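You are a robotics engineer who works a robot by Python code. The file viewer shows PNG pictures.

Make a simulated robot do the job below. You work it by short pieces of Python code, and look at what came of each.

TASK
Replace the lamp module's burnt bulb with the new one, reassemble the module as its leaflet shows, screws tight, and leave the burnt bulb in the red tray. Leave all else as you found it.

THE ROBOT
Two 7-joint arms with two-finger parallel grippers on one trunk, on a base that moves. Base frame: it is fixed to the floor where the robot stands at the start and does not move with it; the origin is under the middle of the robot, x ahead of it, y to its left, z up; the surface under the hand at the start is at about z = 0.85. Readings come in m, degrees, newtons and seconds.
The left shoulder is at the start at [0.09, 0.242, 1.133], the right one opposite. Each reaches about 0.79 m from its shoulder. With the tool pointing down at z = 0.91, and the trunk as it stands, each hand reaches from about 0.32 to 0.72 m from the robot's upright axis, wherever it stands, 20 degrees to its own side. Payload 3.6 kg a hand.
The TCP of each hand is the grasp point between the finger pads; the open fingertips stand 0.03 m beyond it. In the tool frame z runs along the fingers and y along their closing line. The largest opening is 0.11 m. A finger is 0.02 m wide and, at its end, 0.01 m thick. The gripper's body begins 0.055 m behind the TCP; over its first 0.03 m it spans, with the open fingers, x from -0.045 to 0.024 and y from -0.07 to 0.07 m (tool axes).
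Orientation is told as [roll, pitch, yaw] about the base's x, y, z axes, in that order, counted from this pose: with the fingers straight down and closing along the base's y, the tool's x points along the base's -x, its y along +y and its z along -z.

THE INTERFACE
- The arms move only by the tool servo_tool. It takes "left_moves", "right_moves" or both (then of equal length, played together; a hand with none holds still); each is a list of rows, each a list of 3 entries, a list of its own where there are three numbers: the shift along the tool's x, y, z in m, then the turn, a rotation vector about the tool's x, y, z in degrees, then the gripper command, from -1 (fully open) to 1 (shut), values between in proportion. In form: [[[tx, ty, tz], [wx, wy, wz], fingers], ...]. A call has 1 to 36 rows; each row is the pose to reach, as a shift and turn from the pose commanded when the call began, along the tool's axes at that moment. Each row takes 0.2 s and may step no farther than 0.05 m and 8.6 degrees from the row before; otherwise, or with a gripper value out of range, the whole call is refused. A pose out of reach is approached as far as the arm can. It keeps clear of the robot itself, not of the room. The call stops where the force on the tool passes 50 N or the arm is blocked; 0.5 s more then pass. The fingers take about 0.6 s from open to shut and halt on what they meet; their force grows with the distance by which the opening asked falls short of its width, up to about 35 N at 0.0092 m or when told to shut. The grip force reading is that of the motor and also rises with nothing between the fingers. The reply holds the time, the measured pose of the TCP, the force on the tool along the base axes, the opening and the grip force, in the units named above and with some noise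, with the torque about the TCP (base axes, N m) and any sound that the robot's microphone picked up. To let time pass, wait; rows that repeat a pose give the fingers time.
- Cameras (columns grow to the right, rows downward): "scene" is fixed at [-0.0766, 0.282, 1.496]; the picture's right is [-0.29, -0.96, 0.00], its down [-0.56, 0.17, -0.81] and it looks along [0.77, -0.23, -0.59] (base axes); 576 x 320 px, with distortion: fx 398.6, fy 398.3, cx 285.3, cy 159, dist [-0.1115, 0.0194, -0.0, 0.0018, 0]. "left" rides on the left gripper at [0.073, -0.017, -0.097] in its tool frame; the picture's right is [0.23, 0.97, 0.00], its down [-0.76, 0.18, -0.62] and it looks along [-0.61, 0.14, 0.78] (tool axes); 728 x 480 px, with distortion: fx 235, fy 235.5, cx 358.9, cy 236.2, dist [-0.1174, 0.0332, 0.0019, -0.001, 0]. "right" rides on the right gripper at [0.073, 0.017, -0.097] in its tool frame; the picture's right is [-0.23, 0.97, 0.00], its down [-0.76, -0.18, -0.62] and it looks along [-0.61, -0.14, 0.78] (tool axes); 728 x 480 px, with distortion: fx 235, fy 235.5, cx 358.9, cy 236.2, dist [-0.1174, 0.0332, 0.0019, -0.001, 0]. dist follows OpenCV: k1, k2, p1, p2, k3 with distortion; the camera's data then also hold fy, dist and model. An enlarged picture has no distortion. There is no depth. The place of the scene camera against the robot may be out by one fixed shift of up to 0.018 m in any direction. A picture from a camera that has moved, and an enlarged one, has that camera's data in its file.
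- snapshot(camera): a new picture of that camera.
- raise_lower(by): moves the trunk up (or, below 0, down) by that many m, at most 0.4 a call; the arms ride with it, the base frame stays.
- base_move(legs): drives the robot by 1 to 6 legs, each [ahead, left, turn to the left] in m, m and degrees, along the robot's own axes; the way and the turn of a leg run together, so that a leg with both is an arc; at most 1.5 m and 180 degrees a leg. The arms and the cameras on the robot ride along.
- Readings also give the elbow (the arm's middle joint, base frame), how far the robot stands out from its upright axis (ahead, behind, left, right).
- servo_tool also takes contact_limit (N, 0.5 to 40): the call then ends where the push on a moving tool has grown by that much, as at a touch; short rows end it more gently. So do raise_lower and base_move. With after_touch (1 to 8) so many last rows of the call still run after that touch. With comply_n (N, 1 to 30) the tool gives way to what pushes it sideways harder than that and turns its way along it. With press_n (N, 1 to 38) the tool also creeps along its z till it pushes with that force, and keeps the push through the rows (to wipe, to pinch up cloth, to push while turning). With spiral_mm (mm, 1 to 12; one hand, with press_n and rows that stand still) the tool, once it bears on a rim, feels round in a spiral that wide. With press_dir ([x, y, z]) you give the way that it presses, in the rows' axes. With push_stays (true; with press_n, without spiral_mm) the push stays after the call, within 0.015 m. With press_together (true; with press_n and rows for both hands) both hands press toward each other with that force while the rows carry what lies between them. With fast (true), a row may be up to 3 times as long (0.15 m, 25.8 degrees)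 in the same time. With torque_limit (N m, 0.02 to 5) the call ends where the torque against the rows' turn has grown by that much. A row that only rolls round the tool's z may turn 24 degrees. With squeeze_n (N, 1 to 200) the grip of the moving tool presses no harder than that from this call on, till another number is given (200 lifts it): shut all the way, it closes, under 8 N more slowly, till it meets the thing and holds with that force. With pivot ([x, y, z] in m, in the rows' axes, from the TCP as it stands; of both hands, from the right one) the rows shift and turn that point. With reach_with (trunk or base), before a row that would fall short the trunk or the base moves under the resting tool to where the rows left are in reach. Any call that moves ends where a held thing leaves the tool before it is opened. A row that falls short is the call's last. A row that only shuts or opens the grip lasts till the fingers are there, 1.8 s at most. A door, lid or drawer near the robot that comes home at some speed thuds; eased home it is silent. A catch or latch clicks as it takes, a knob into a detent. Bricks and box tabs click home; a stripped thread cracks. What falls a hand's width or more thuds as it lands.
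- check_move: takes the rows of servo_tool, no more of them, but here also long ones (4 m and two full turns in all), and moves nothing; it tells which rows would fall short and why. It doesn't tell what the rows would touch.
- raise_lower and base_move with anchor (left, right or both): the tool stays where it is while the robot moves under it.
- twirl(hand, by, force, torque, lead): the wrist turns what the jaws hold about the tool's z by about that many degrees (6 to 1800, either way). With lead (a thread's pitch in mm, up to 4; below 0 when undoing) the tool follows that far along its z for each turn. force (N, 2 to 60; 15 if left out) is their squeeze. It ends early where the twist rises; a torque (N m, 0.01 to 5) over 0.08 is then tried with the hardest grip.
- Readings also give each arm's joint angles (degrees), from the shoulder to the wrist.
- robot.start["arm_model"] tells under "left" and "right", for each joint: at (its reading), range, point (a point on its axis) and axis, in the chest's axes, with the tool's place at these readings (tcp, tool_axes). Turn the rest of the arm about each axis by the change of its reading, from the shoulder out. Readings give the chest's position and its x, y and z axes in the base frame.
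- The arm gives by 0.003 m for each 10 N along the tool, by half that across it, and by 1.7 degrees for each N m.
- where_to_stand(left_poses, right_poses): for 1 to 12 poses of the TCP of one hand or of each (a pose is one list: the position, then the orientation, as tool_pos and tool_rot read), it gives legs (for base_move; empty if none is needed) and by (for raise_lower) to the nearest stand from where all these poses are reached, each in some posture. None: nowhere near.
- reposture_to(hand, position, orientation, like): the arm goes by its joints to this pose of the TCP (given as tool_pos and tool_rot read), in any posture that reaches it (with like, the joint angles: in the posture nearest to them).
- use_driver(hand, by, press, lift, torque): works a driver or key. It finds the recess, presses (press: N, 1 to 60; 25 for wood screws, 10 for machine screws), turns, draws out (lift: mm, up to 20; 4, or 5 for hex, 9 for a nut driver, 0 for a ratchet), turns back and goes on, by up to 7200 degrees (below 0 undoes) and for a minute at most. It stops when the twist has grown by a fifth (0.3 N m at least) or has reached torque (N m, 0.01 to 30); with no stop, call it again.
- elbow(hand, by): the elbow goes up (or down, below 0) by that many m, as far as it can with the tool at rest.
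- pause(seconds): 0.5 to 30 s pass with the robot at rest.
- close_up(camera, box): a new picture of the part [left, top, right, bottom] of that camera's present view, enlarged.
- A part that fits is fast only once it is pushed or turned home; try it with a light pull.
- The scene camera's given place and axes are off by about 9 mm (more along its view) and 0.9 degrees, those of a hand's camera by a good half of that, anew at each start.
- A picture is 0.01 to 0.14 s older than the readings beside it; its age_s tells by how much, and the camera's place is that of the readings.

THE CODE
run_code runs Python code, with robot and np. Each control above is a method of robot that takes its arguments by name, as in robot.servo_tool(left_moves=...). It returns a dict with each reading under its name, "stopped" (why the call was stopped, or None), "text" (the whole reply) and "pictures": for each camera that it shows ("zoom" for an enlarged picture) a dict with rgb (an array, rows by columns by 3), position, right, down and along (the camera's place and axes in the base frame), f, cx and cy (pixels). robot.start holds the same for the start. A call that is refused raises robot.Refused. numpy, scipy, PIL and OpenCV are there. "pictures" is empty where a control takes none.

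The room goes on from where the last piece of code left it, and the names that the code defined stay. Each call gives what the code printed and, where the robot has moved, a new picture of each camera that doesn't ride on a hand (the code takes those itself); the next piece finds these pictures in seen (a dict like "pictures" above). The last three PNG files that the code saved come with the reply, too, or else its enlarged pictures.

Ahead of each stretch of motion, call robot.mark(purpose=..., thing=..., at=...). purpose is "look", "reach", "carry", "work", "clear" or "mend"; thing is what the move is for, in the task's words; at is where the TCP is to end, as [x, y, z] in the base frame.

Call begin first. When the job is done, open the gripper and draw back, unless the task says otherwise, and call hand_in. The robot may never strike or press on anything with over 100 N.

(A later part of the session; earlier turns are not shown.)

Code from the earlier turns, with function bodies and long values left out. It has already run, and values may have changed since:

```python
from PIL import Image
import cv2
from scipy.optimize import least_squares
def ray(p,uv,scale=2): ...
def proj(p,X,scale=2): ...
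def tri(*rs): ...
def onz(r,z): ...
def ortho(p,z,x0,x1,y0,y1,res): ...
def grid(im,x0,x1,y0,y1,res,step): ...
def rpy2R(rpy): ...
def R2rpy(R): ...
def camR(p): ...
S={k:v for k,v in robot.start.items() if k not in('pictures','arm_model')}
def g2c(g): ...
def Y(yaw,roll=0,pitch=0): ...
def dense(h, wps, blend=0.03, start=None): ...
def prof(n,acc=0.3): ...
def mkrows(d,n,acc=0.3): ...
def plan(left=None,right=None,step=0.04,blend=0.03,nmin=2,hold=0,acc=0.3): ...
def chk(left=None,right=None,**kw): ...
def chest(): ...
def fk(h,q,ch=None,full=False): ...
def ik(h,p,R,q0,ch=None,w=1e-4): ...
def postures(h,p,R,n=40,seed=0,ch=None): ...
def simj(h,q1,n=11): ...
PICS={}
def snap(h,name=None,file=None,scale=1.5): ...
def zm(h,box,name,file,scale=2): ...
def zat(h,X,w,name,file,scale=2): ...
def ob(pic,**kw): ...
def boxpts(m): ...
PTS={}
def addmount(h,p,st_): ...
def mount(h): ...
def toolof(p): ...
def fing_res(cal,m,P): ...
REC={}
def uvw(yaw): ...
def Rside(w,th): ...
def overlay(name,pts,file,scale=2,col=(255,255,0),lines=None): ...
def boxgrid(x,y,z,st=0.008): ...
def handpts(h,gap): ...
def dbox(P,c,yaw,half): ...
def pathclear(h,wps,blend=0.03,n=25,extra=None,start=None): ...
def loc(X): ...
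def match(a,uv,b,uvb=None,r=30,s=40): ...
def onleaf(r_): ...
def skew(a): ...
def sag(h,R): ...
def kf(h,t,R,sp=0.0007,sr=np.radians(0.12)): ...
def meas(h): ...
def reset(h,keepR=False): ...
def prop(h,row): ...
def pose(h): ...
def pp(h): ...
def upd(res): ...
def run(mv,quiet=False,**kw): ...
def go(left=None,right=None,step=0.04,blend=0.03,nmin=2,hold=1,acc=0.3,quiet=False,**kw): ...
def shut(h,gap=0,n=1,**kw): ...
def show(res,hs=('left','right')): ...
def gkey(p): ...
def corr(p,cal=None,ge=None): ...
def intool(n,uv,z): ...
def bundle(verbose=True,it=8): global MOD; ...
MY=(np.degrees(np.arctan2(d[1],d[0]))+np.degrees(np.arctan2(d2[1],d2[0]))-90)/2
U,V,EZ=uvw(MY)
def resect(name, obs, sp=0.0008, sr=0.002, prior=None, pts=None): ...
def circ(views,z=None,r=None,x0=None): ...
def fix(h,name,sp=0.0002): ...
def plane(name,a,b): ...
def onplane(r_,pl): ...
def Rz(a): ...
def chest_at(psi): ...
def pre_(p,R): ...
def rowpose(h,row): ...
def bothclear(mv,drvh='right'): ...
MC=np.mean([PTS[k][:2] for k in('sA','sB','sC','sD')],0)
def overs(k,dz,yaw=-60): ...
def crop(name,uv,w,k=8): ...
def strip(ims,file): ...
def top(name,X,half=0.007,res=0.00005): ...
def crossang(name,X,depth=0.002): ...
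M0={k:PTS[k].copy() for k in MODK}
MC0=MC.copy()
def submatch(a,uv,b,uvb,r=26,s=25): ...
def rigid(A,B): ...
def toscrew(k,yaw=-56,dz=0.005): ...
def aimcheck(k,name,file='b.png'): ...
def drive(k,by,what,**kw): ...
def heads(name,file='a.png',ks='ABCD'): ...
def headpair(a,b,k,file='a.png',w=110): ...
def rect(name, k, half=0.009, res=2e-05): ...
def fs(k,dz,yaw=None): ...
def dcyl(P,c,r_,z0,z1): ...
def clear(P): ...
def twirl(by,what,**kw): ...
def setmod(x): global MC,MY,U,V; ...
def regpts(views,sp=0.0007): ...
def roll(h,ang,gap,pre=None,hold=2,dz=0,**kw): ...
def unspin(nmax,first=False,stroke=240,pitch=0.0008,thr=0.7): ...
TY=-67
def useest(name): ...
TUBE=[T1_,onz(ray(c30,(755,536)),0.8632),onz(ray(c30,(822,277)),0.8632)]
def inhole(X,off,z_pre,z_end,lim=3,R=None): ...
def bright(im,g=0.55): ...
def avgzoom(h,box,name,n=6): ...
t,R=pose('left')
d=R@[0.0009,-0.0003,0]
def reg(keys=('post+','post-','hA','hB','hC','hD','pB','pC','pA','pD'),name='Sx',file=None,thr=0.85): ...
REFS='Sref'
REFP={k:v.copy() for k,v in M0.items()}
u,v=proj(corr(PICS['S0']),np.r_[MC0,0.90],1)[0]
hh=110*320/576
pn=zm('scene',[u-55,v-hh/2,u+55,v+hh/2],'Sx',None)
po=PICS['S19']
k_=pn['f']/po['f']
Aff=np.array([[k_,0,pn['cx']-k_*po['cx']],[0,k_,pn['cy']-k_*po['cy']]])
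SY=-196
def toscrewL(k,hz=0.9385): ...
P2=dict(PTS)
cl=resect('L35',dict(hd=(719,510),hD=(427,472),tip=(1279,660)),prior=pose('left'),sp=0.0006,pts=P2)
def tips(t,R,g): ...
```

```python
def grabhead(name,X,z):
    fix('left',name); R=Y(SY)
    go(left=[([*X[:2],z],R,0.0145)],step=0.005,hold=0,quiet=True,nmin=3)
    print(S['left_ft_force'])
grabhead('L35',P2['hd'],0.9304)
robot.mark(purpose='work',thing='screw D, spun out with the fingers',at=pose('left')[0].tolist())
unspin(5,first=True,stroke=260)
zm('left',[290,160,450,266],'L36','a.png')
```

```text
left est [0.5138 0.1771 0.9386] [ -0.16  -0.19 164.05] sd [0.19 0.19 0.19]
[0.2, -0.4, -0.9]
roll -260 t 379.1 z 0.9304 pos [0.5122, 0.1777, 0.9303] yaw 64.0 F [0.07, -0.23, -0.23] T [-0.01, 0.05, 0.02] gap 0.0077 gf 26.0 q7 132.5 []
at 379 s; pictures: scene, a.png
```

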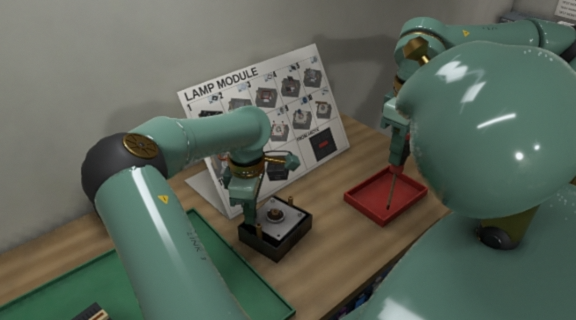

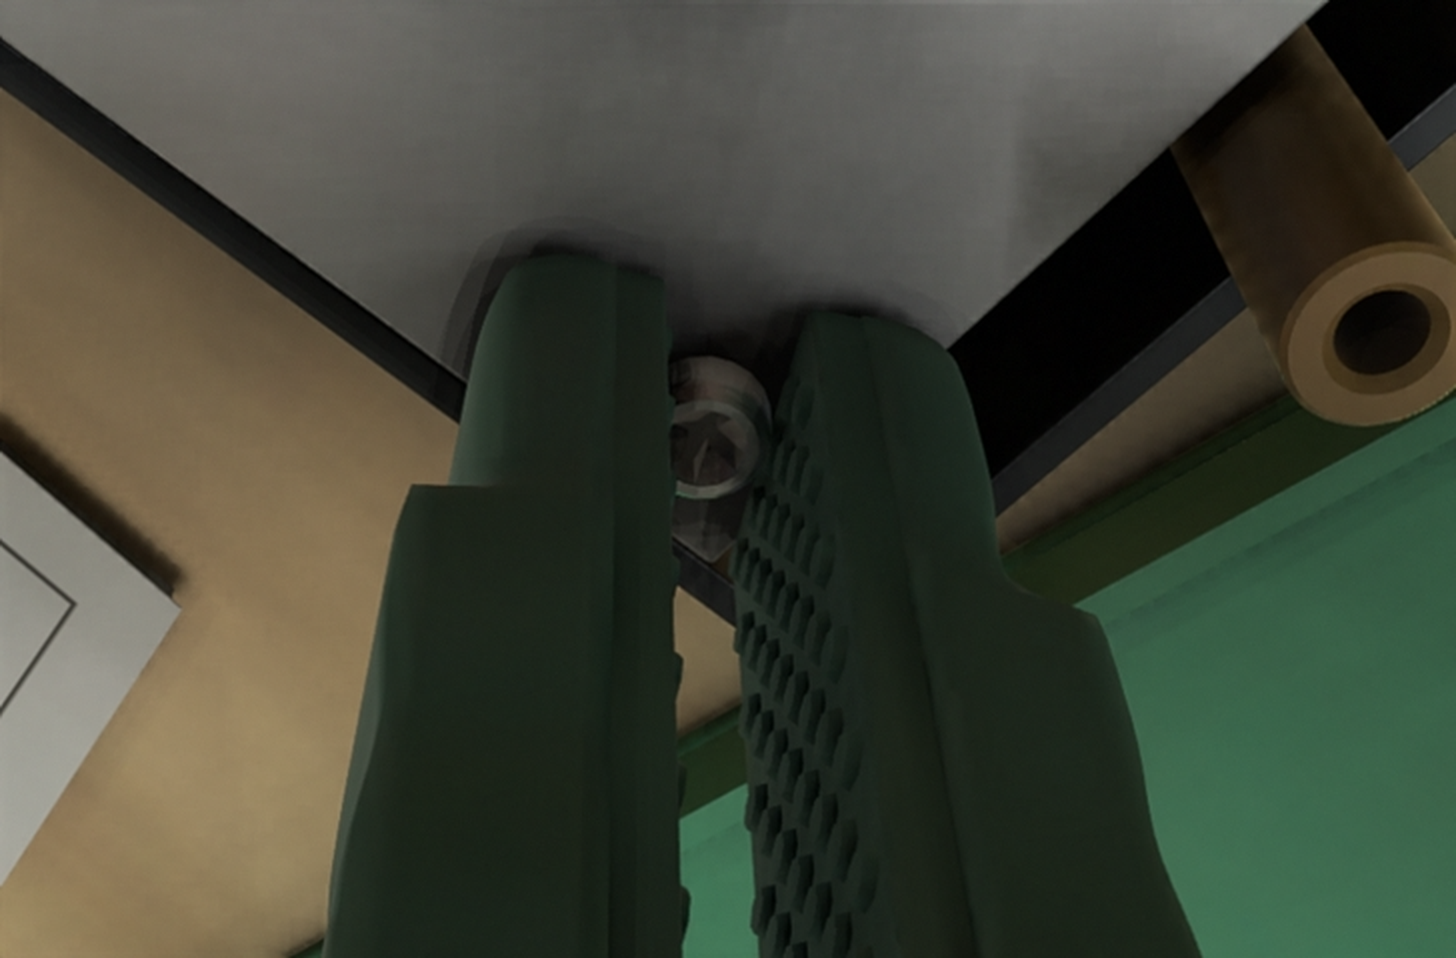

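```python
def lifttest():
    t,R=pose('left'); f0=S['left_mean force'][2]
    res=go(left=[(t+[0,0,0.0018],R)],step=0.003,hold=4,quiet=True); f1=res['left_mean force']; print('lift test',f0,f1,res['left_finger_gap'])
    return f1[2]>-0.9 and res['left_finger_gap']>0.007
unspin(4,stroke=260,pitch=0.00072,thr=-9)
zm('left',[290,160,450,266],'L37',None)
ok=lifttest(); print(ok)
zm('left',[290,160,450,266],'L38','a.png'); reg()
```

```text
roll -260 t 386.5 z 0.931 pos [0.5116, 0.1765, 0.9309] yaw 64.0 F [-0.03, -0.22, 0.19] T [-0.04, 0.03, 0.02] gap 0.0084 gf 14.3 q7 133.2 []
roll -260 t 393.9 z 0.9315 pos [0.5121, 0.1755, 0.9321] yaw 63.8 F [0.87, -0.17, -0.15] T [-0.01, -0.01, 0.03] gap 0.0081 gf 14.3 q7 133.0 []
roll -260 t 401.3 z 0.932 pos [0.5123, 0.1741, 0.933] yaw 64.2 F [0.39, -0.31, 2.12] T [-0.02, -0.02, 0.01] gap 0.0083 gf 17.0 q7 133.8 []
roll -260 t 408.8 z 0.9325 pos [0.5124, 0.1759, 0.9326] yaw 64.1 F [0.69, -1.08, 1.74] T [-0.02, -0.03, 0.01] gap 0.0082 gf 13.6 q7 134.1 []
lift test 1.74 [0.05, -1.07, -0.15] 0.0082
True
module shift mm [1.72 1.41] turn 3.04 ['post+', 'post-', 'hB', 'hD', 'pC'] res 0.31
at 410 s; pictures: scene, a.png
```

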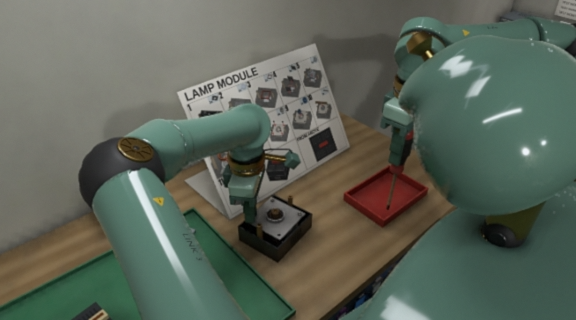

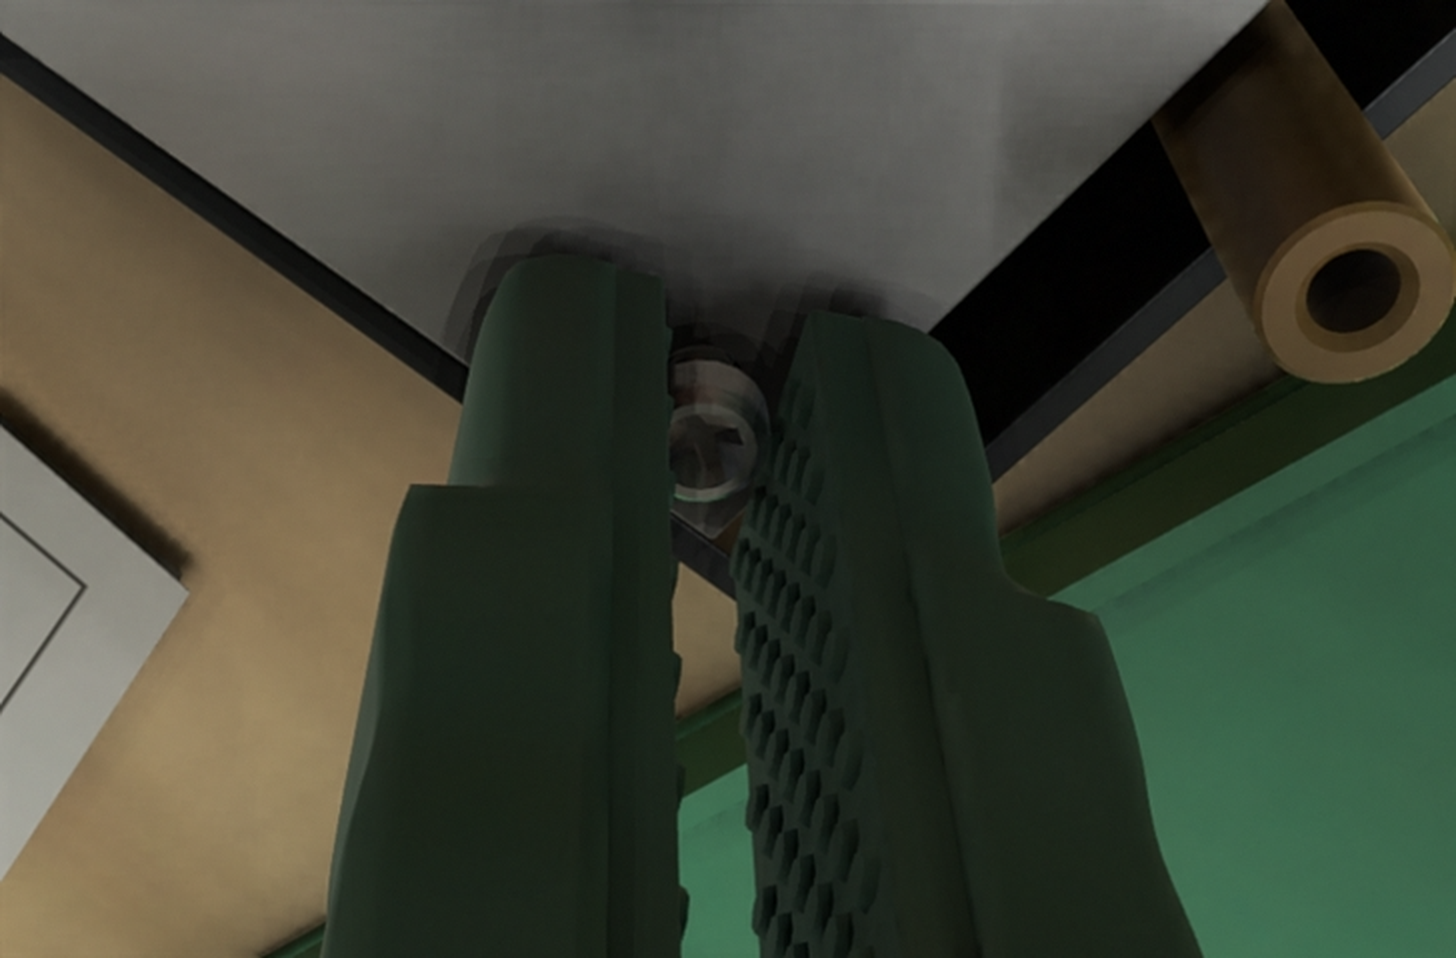

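```python
def totube(i,k):
    t,R=pose('left'); X=TUBE[i]; xy=(X-Y(TY)@[-0.001,0,0])[:2]
    robot.mark(purpose='carry',thing='screw %s, to a holder tube'%k,at=[*xy,0.8935])
    res=go(left=[(t+[0,0,0.008],R)],step=0.005,hold=0,contact_limit=3,quiet=True,acc=0.1)
    if res['stopped']: print(res['stopped']); return
    t,R=pose('left')
    go(left=[(t+[0,0,0.035],R),([0.27,0.33,0.985],Y(-30)),([*(xy+[0.0,-0.012]),0.965],Y(TY)),([*xy,0.905],Y(TY))],step=0.043,blend=0.025,acc=0.25)
def look(name,uv=(735,400),w=220,k=5,file='a.png',box=[305,160,427,256]):
    avgzoom('left',box,name,4); useest(name); im=bright(crop(name,uv,w,k)); im.save(file)
    PICS[name]['crop']=(uv,w,k)
def uncrop(name,xy):
    uv,w,k=PICS[name]['crop']; return np.array(uv)+(np.array(xy)-w*k/2)*2/k
totube(1,'D'); look('L39')
```

```text
t 416.8 stopped: None
left pos [0.189, 0.5041, 0.9055] rot [0.0, 0.0, -67.0] F [0.1, -0.4, 0.0] T [0.02, 0.01, -0.01] gap 0.0082 gf 13.5 q [118, 101, -112, 132, 118, -107, -18]
  innov mm [0.5 0.5 0.5] [-0.6 -0.5 -0.2] deg [ 0.  0. -0.]
left est [0.1885 0.5036 0.9051] [ -0.01  -0.01 -67.  ] sd [0.36 0.36 0.38]
at 417 s; pictures: scene, a.png
```

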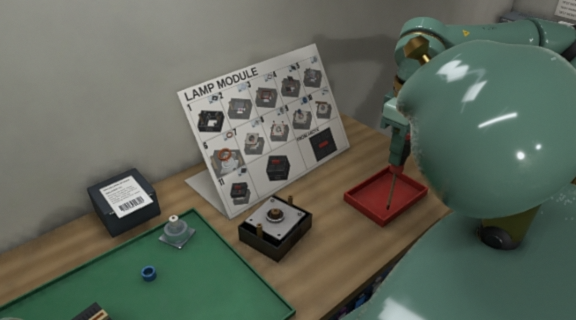

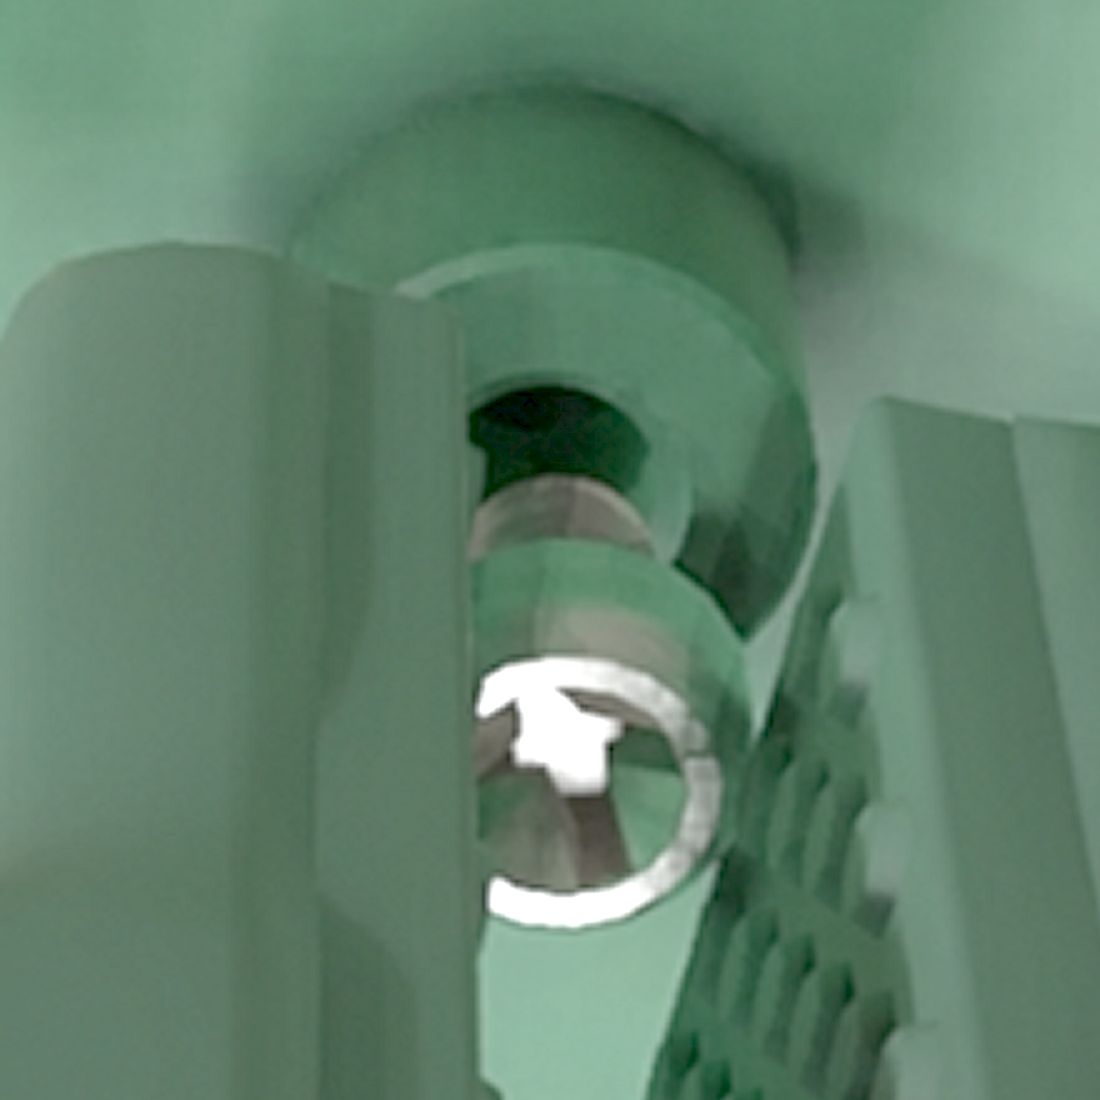

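```python
def cfit(name,pts,z,r=None,cr_=True):
    Q=np.array([intool(name,uncrop(name,p) if cr_ else p,z)[:2] for p in pts])
    f=lambda x: np.linalg.norm(Q-x[:2],axis=1)-(r if r else x[2])
    x0=np.r_[Q.mean(0)-[0.7,0],r or 3]; s=least_squares(lambda x:np.r_[f(x),1e-4*x[2]],x0)
    print('c',s.x[:2].round(2),'r',round(r or s.x[2],2),'res',np.abs(s.fun).max().round(2)); return s.x[:2]
zt=pose('left')[0][2]-0.8632
hole=cfit('L39',[(472,415),(545,385),(610,403),(648,445)],zt+0.0006)
cfit('L39',[(397,292),(545,246),(700,290),(815,480)],zt+0.0006)
sh=cfit('L39',[(472,525),(563,474),(620,495),(652,545)],0.0376)
hd=cfit('L39',[(570,656),(722,795),(565,928),(490,912),(482,683)],0.0262)
```

```text
c [-0.79  0.14] r 2.75 res 0.02
c [-1.11  0.18] r 6.89 res 0.05
c [-0.23  0.14] r 2.36 res 0.02
c [-0.11  0.02] r 3.67 res 0.06
at 417 s; pictures: none, as the robot has not moved
```

```python
PICS['L31']['crop']=((735,610),150,5); PICS['L32']['crop']=((735,410),150,5)
cfit('L31',[(245,100),(335,30),(445,120),(340,215)],0.9159-0.8632+0.0006); cfit('L31',[(297,350),(368,310),(420,325),(455,370)],0.0376,2.36)
cfit('L32',[(310,257),(360,243),(430,268),(470,340)],0.0382,2.75)
def insert(d,z_end,lim=3.5,step=0.003):
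    t,R=pose('left'); xy=(t+R@np.r_[np.array(d)/1000,0])[:2]
    return go(left=[([*xy,t[2]-0.0015],R),([*xy,z_end],R)],step=step,blend=0.001,contact_limit=lim,acc=0.1)
insert([-0.6,0.05],0.8915)
look('L40',k=3)
```

```text
c [-1.74 -0.13] r 2.81 res 0.01
c [-1.26  0.11] r 2.36 res 0.1
c [-0.25 -0.44] r 2.75 res 0.05
t 418.7 stopped: stopped in row 7 (left hand): the force on the tool changed by as much as was asked; the commanded pose now lies on the row's line, as far along as the tool got
left pos [0.1898, 0.5039, 0.8945] rot [0.0, 0.1, -67.0] F [-0.1, 0.2, 1.7] T [0.0, -0.01, -0.01] gap 0.0081 gf 13.8 q [117, 100, -113, 131, 115, -104, -20]
  | stopped in row 7 (left hand): the force on the tool changed by as much as was asked; the commanded pose now lies on the row's line, as far along as the tool got
left est [0.1889 0.5037 0.8938] [ -0.     0.06 -67.05] sd [0.49 0.49 0.49]
at 419 s; pictures: scene, a.png
```

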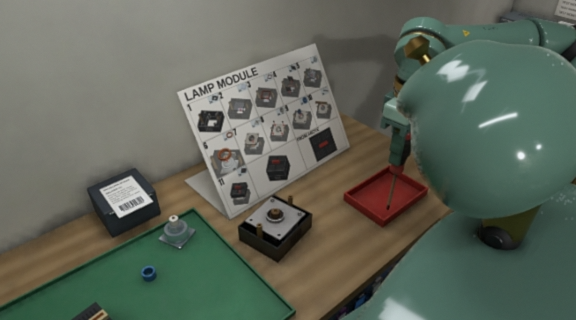

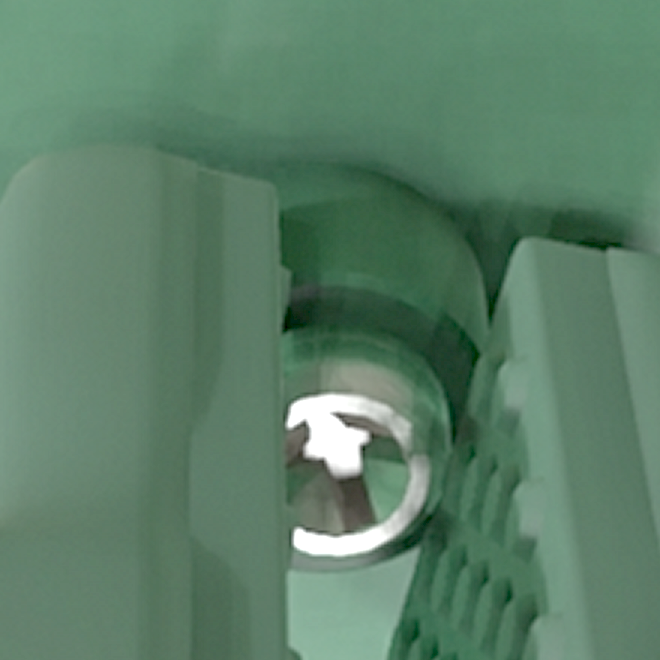

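```python
REC['tube1']=pose('left'); reg()
robot.mark(purpose='clear',thing='screw D in its tube',at=(pose('left')[0]+[0,0,0.04]).tolist())
shut('left',0.016,quiet=True)
look('L41',k=3,file='b.png')
toscrewL('A')
zat('left',PTS['sA'],260,'L42','a.png')
```

```text
module shift mm [1.7  1.42] turn 3.06 ['post+', 'post-', 'hB', 'hD', 'pC'] res 0.36
t 424.4 stopped: None
left pos [0.5539, 0.1165, 0.9403] rot [0.1, 0.0, 163.9] F [0.3, -0.2, -1.1] T [0.02, -0.01, 0.03] gap 0.0158 gf 0.0 q [96, -4, -80, 58, 120, -118, -112]
  innov mm [-1.7 -1.7  1.8] [-0.1  1.2 -1.4] deg [-0.1   0.03 -0.1 ]
left est [0.5544 0.1175 0.9392] [  0.06   0.05 163.89] sd [0.42 0.42 0.44]
at 424 s; pictures: scene, b.png, a.png
```

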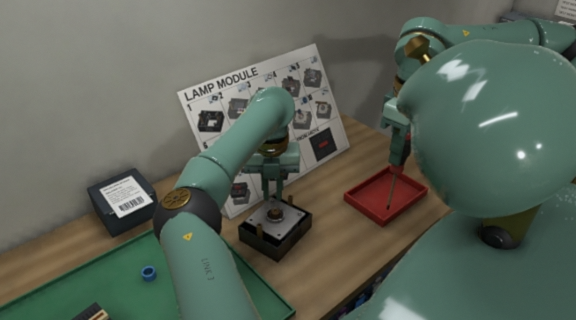

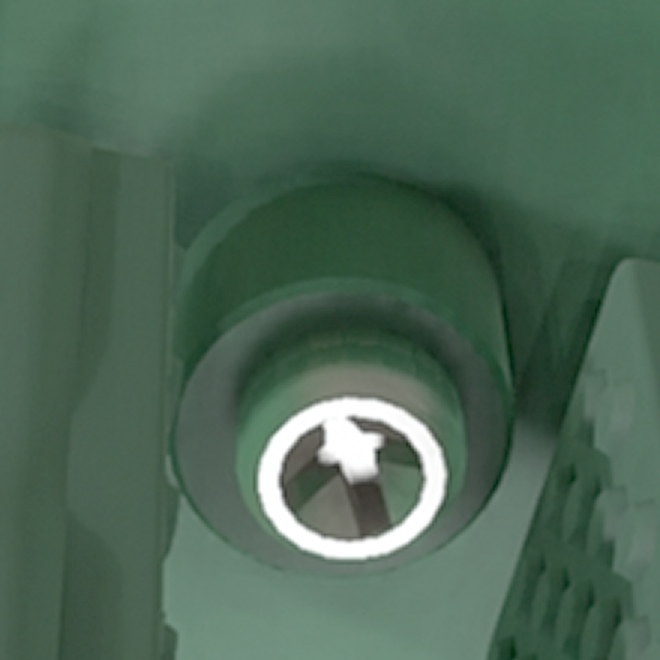

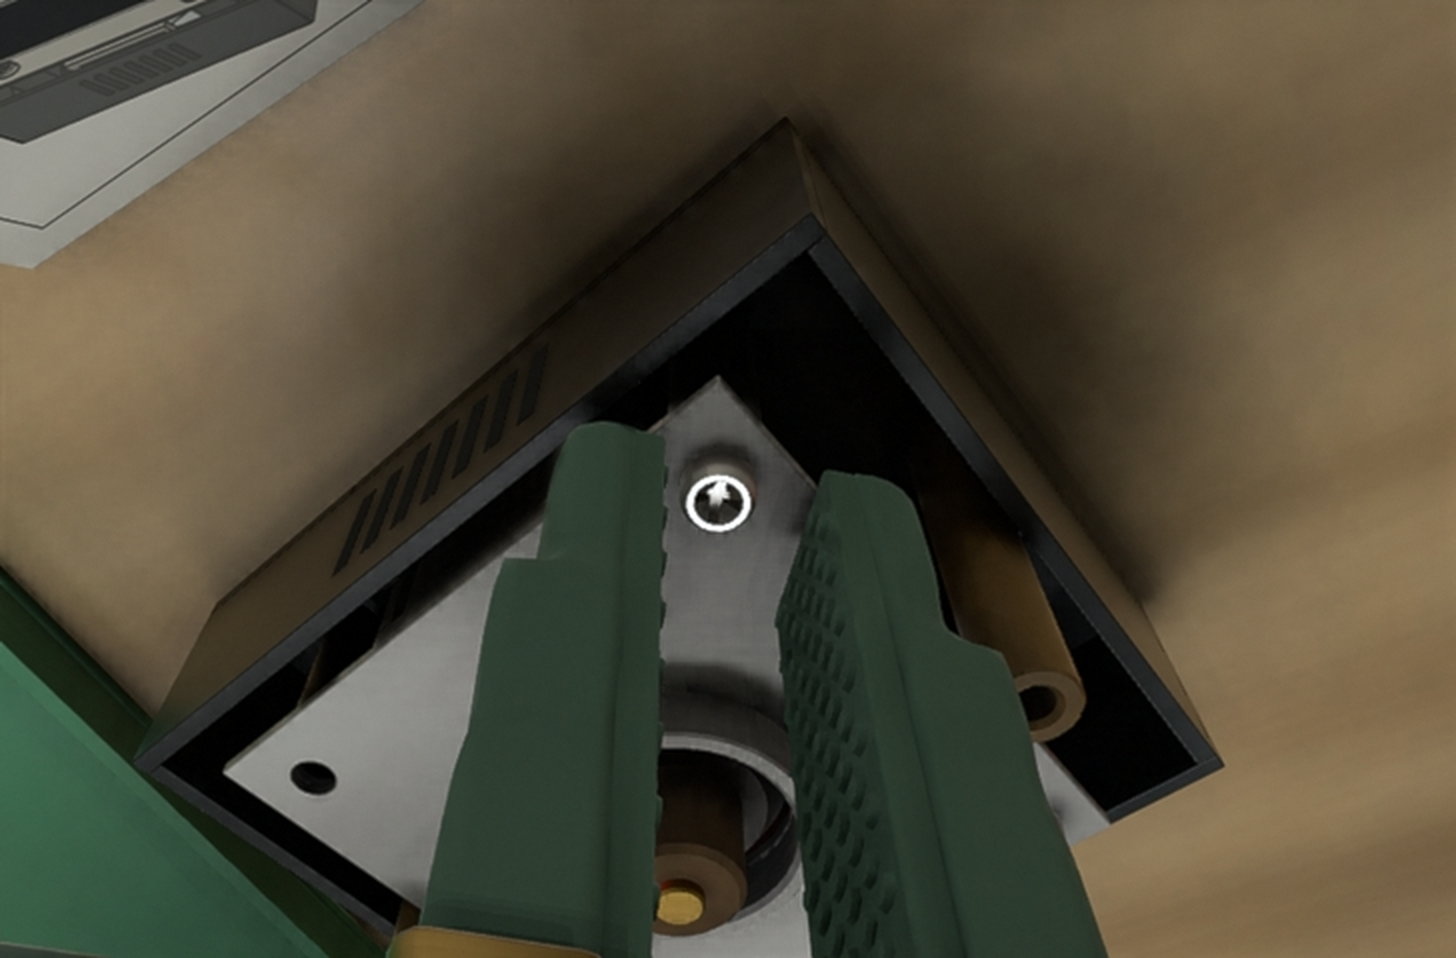

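```python
import inspect
print(MC,MY,U,V)
print(pose('left'))
```

```text
[0.5054 0.1259] -53.81672111634477 [ 0.5904 -0.8071  0.    ] [0.8071 0.5904 0.    ]
(array([0.5544, 0.1175, 0.9392]), array([[ 0.9607, -0.2775,  0.0005],
       [-0.2775, -0.9607, -0.0012],
       [ 0.0008,  0.001 , -1.    ]]))
at 424 s; pictures: none, as the robot has not moved
```

```python
print({k:np.round(v,4).tolist() for k,v in PTS.items()})
regpts({'L42':{'sA':(718,503),'hA':(811,213),'hB':(1225,766),'hD':(134,762),'pA':(718,377),'pD':(222,772),'tip':(679,905),'LF':(41,228)}})
c=corr(PICS['L42'])
print(onz(ray(c,(718,503)),0.9035),PTS['sA'])
overlay('L42',[PTS[k] for k in ['sA','hA','hB','hD','pA','pD','tip','LF','sB']],'a.png')
```

```text
{'LF': [0.5783, 0.2061, 0.8615], 'T1': [0.5596, -0.0568, 0.8737], 'T1b': [0.5599, -0.0573, 0.8511], 'T2': [0.4491, -0.1021, 0.875], 'T2b': [0.4495, -0.1027, 0.852], 'T3': [0.5133, -0.2581, 0.8748], 'T4': [0.6174, -0.2086, 0.8806], 'bulb': [0.5528, 0.3308, 0.9117], 'matc': [0.6257, 0.2865, 0.864], 'A0': [0.5794, 0.1007, 0.851], 'A': [0.5794, 0.1007, 0.9357], 'B0': [0.4935, 0.044, 0.851], 'B': [0.4935, 0.044, 0.9357], 'C0': [0.4258, 0.1467, 0.851], 'C': [0.4258, 0.1467, 0.9357], 'D0': [0.5116, 0.2033, 0.851], 'D': [0.5116, 0.2033, 0.9357], 'FX': [0.0096, 0.001, 0.0298], 'v1': [0.5137, 0.1447, 0.9223], 'v2': [0.5326, 0.1598, 0.9277], 'v3': [0.5343, 0.1575, 0.9284], 'v4': [0.4526, 0.1348, 0.9819], 'v5': [0.4635, 0.1474, 0.9937], 'v6': [0.4537, 0.133, 0.9815], 'v7': [0.4965, 0.0564, 0.9366], 'v8': [0.5167, 0.0694, 0.9361], 'hA': [0.5837, 0.1063, 0.8914], 'k1': [0.5356, 0.0809, 0.9302], 'k2': [0.5308, 0.0777, 0.9303], 'k3': [0.5082, 0.1227, 0.9302], 'k4': [0.5034, 0.1193, 0.9303], 'k5': [0.5039, 0.1292, 0.9301], 'k6': [0.499, 0.126, 0.9302], 'matn': [0.3024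, 0.1491, 0.8619], 'pA': [0.5681, 0.116, 0.8995], 'pB': [0.4956, 0.0631, 0.8994], 'pC': [0.4427, 0.1353, 0.8994], 'pD': [0.5149, 0.1885, 0.8992], 'sA': [0.5556, 0.1182, 0.9034], 'sB': [0.4976, 0.0756, 0.9034], 'sC': [0.4553, 0.1337, 0.9033], 'sD': [0.5131, 0.1761, 0.9033], 'post+': [0.5366, 0.0835, 0.9196], 'post-': [0.4742, 0.1682, 0.9197], 'hB': [0.5005, 0.0452, 0.8917], 'hC': [0.4275, 0.1447, 0.8916], 'hD': [0.5105, 0.2061, 0.8913], 'tip': [0.5055, 0.1258, 0.9192]}
module shift [1.58 1.46] turn 3.35 max res 5.4
left est [0.5548 0.1177 0.9385] [  0.05   0.06 163.88] sd [0.19 0.19 0.19]
[0.5555 0.1181 0.9035] [0.5555 0.1185 0.9034]
at 424 s; pictures: a.png
```

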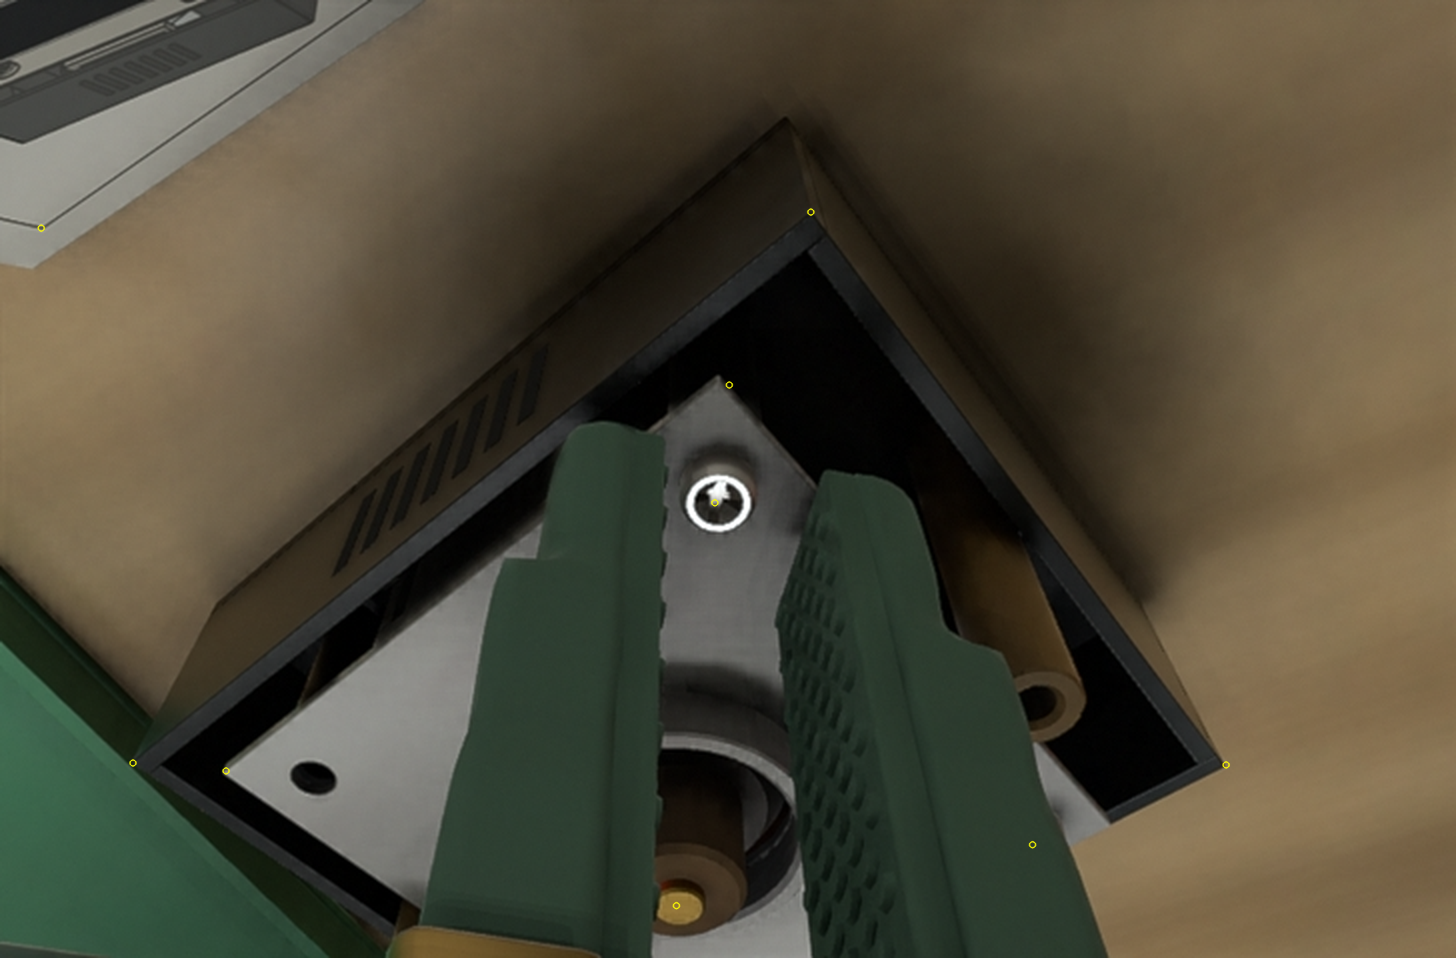

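```python
robot.mark(purpose='reach',thing='screw A, with the fingers',at=[0.5555,0.1181,0.9301])
R=Y(SY)
go(left=[([0.5555,0.1181,0.9301],R,0.0145)],step=0.005,hold=0,quiet=True,nmin=3)
print(S['left_ft_force'],S['left_torque'],S['left_joint angles'])
robot.mark(purpose='work',thing='screw A, spin it out',at=[0.5555,0.1181,0.9325])
res=roll('left',-260,0.004,pre=True,hold=3,squeeze_n=200,torque_limit=0.08)
print(res['text'])
reg()
```

```text
[-0.1, -0.5, 0.9] [0.02, 0.02, 0.0] [95.4, -4.2, -80.2, 57.5, 118.5, -117.0, -112.9]
roll -260 t 429.2 z 0.9302 pos [0.5556, 0.1187, 0.9299] yaw 64.1 F [-0.13, -0.22, 1.83] T [0.04, 0.02, 0.04] gap 0.0082 gf 17.8 q7 132.5 []
time: 429.2
left_tool_pos: [0.5556, 0.1187, 0.9299]
left_tool_rot: [-0.2, 0.0, 64.1]
left_ft_force: [-0.9, -0.7, 2.5]
left_mean force: [-0.13, -0.22, 1.83]
left_torque: [0.04, 0.02, 0.04]
left_finger_gap: 0.0082
left_grip_force: 17.8
left_joint angles: [113.5, -6.5, -113.9, 57.6, 140.8, -90.3, 132.5]
left_elbow: [0.3253, 0.2842, 1.1808]
right_tool_pos: [0.4399, -0.1006, 1.076]
right_tool_rot: [-0.1, -0.3, 30.3]
right_ft_force: [1.4, -1.1, -1.2]
right_mean force: [0.05, 0.41, -0.72]
right_torque: [0.0, -0.01, -0.03]
right_finger_gap: 0.0289
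right_grip_force: 34.9
right_joint angles: [143.6, 53.6, -109.9, 124.8, -96.7, 108.0, -161.5]
right_elbow: [0.3787, -0.3872, 1.2617]
left joints allow a turn about the tool's z of: [330.0, -50.0]
trunk travel left (down, up): [-0.245, 0.518]
robot x, y, heading: [0.0005, 0.0003, 16.9]
stands out: [0.624, 0.295, 0.301, 0.546]
chest position: [0.0704, 0.021, 1.1315]
chest axes: [[0.938, 0.2818, -0.202], [-0.2877, 0.9577, 0.0002], [0.1935, 0.0579, 0.9794]]
module shift mm [2.35 1.26] turn 3.7 ['post+', 'post-', 'hB', 'hD', 'pC', 'pD'] res 0.4
at 429 s; pictures: scene, 511_zoom.png
```

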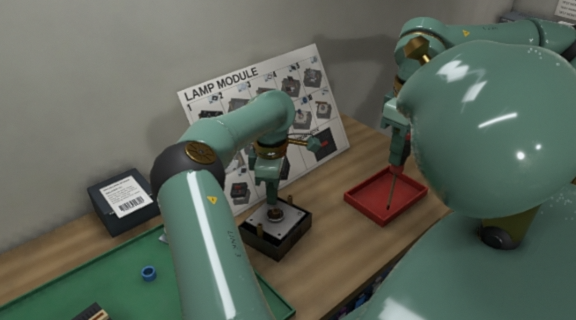

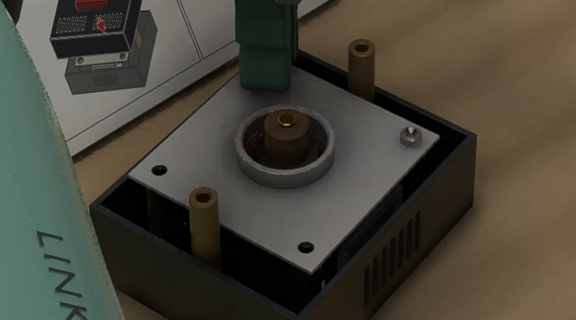

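```python
unspin(5,first=False,stroke=260,thr=-9)
ok=lifttest(); print(ok); pp('left'); reg()
```

```text
roll -260 t 436.7 z 0.9307 pos [0.5564, 0.1181, 0.9314] yaw 64.3 F [-1.89, 0.49, 1.6] T [0.01, 0.03, 0.05] gap 0.0081 gf 17.2 q7 133.8 []
roll -260 t 444.2 z 0.9313 pos [0.5572, 0.1172, 0.9317] yaw 64.1 F [-0.56, 0.11, 0.15] T [-0.02, 0.03, 0.02] gap 0.008 gf 13.9 q7 133.7 []
roll -260 t 451.6 z 0.9319 pos [0.5568, 0.1171, 0.9339] yaw 64.0 F [-1.18, 0.59, 2.21] T [0.01, 0.05, 0.0] gap 0.0076 gf 12.6 q7 133.9 []
roll -260 t 459.1 z 0.9325 pos [0.5559, 0.1173, 0.9314] yaw 63.9 F [1.14, 0.03, 1.7] T [-0.02, -0.01, -0.04] gap 0.0082 gf 15.7 q7 133.7 []
roll -260 t 466.6 z 0.933 pos [0.5553, 0.1168, 0.9341] yaw 64.0 F [0.56, -1.04, 1.58] T [-0.03, -0.03, -0.01] gap 0.0075 gf 26.9 q7 134.7 []
lift test 1.58 [0.12, 0.07, 0.05] 0.0075
True
left est [0.5555 0.1183 0.9349] [ 0.04 -0.05 63.98] sd [0.18 0.18 0.18]
module shift mm [2.07 0.03] turn 4.51 ['post+', 'post-', 'hB', 'hD', 'pC'] res 0.32
at 468 s; pictures: scene, 525_zoom.png
```

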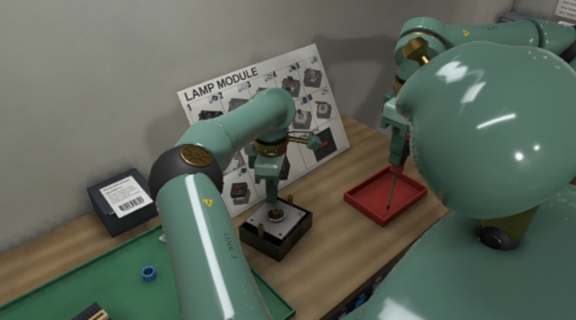

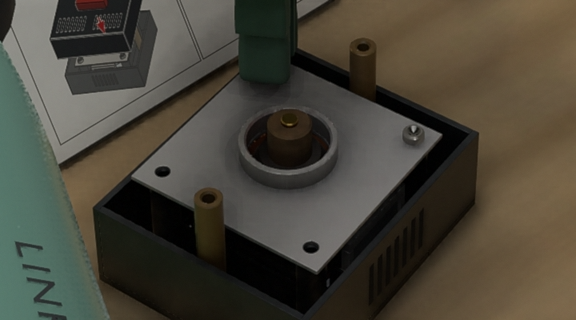

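```python
look('L43',file='a.png')
```

```text
at 468 s; pictures: a.png
```

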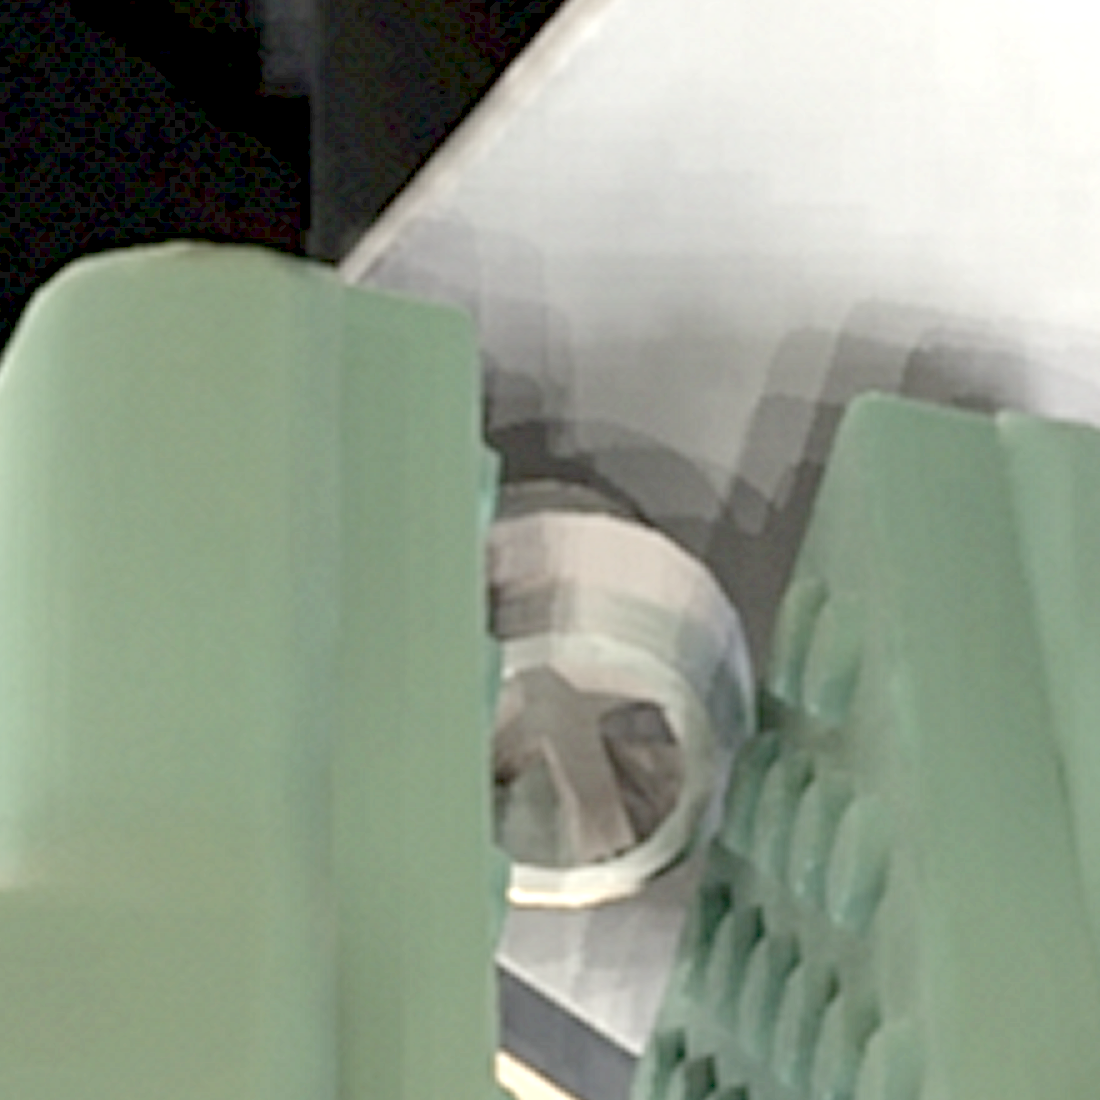

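```python
totube(2,'A'); print(S['left_finger_gap']); look('L44',file='a.png'); pp('left')
```

```text
t 474.4 stopped: None
left pos [0.1749, 0.5378, 0.9048] rot [0.0, 0.0, -66.7] F [0.8, 0.0, 1.2] T [0.0, 0.0, 0.01] gap 0.0075 gf 27.3 q [110, 105, -102, 128, 120, -106, -26]
  innov mm [ 0.9  1.  -0.2] [-1.4 -1.   0.7] deg [ 0.  -0.   0.3]
left est [0.1739 0.5368 0.9051] [ -0.01   0.02 -66.81] sd [0.37 0.37 0.39]
0.0075
left est [0.1739 0.5368 0.9051] [ -0.01   0.02 -66.81] sd [0.37 0.37 0.39]
at 474 s; pictures: scene, a.png
```

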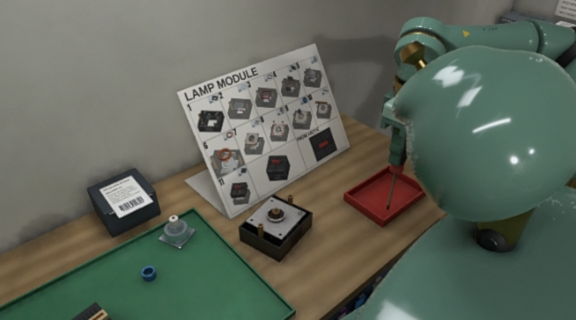

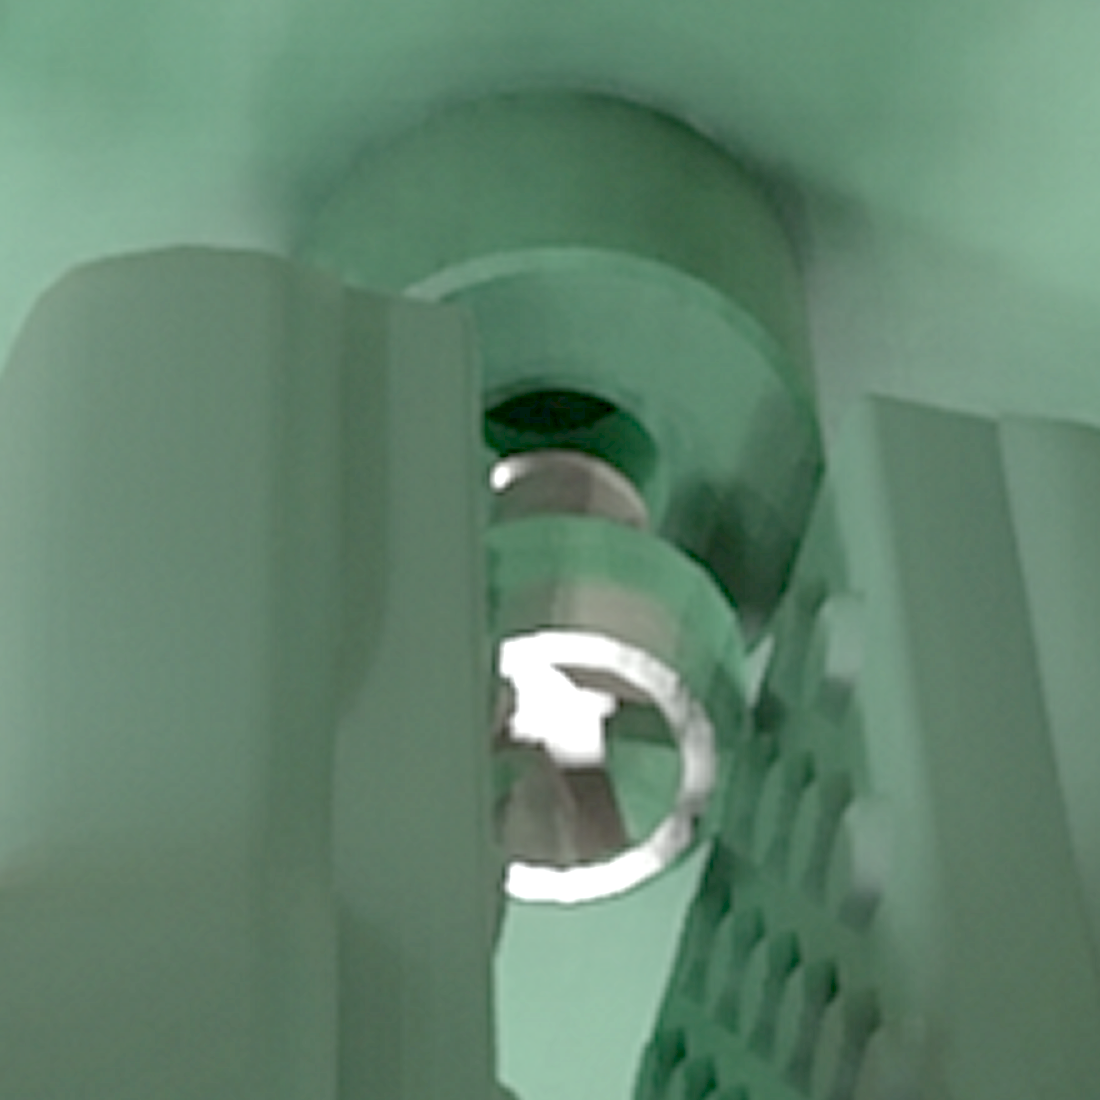

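```python
zt=0.9051-0.8632
a=cfit('L44',[(404,292),(470,260),(550,247),(640,258),(720,293),(785,355),(820,430)],zt)
b=cfit('L44',[(485,406),(520,390),(560,388),(610,401),(645,430),(658,470),(652,500)],zt,2.75)
b2=cfit('L44',[(485,406),(520,390),(560,388),(610,401),(645,430),(658,470),(652,500)],zt)
h=cfit('L44',[(500,643),(560,630),(630,648),(690,695),(716,770),(695,840),(640,885),(570,902),(508,893)],0.0262)
e=cfit('L44',[(492,468),(520,454),(560,452),(605,466),(637,495),(648,520)],0.0376,2.36)
```

```text
c [-0.75  0.33] r 6.92 res 0.03
c [-0.46  0.1 ] r 2.75 res 0.08
c [-0.4   0.12] r 2.7 res 0.06
c [ 0.52 -0.28] r 3.66 res 0.08
c [ 0.38 -0.17] r 2.36 res 0.06
at 474 s; pictures: none, as the robot has not moved
```

```python
res=insert((-1.05,0.42),0.8935); pp('left')
```

```text
t 476.4 stopped: stopped in row 6 (left hand): the force on the tool changed by as much as was asked; the commanded pose now lies on the row's line, as far along as the tool got
left pos [0.1751, 0.5369, 0.8945] rot [0.0, 0.0, -66.7] F [-0.9, -0.1, 2.0] T [-0.02, -0.01, 0.01] gap 0.0075 gf 26.9 q [110, 104, -104, 127, 117, -104, -27]
  | stopped in row 6 (left hand): the force on the tool changed by as much as was asked; the commanded pose now lies on the row's line, as far along as the tool got
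left est [0.1746 0.5371 0.8948] [  0.     0.05 -66.69] sd [0.49 0.49 0.49]
left est [0.1746 0.5371 0.8948] [  0.     0.05 -66.69] sd [0.49 0.49 0.49]
at 476 s; pictures: scene
```

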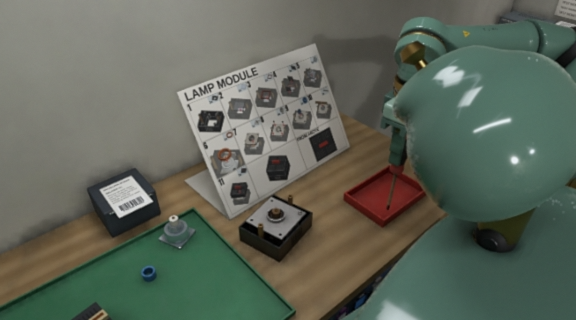

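```python
REC['tube2']=pose('left')
robot.mark(purpose='clear',thing='screw A in its holder tube',at=pose('left')[0].tolist())
shut('left',0.016,quiet=True); look('L45',file='b.png',k=3)
reg(); toscrewL('B')
zm('left',[182,100,546,340],'L46','a.png'); useest('L46'); overlay('L46',[PTS[k] for k in ['sB','hA','hB','hC','pB','pC','pA','tip','post+','post-']],'a.png')
print({k:proj(corr(PICS['L46']),PTS[k])[0].round() for k in ['sB','hA','hB','hC','pB','pC','pA','tip','post+','post-']})
```

```text
module shift mm [2.06 0.13] turn 4.54 ['post+', 'post-', 'hB', 'hD', 'pC', 'pD'] res 0.4
t 482.0 stopped: None
left pos [0.4975, 0.072, 0.9386] rot [-0.1, 0.2, 163.9] F [-0.1, -0.3, 1.0] T [-0.01, -0.02, 0.02] gap 0.0164 gf 0.1 q [92, -3, -77, 75, 121, -126, -93]
  innov mm [-1.8 -2.2  0.1] [-0.9  0.4  1. ] deg [ 0.04 -0.22 -0.1 ]
left est [0.4976 0.0729 0.939 ] [ -0.05   0.15 163.9 ] sd [0.43 0.41 0.44]
{'sB': array([726., 412.]), 'hA': array([ 410., -274.]), 'hB': array([900., 351.]), 'hC': array([447., 677.]), 'pB': array([800., 405.]), 'pC': array([462., 652.]), 'pA': array([352., -96.]), 'tip': array([386., 442.]), 'post+': array([643., 200.]), 'post-': array([202., 616.])}
at 482 s; pictures: scene, b.png, a.png
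```

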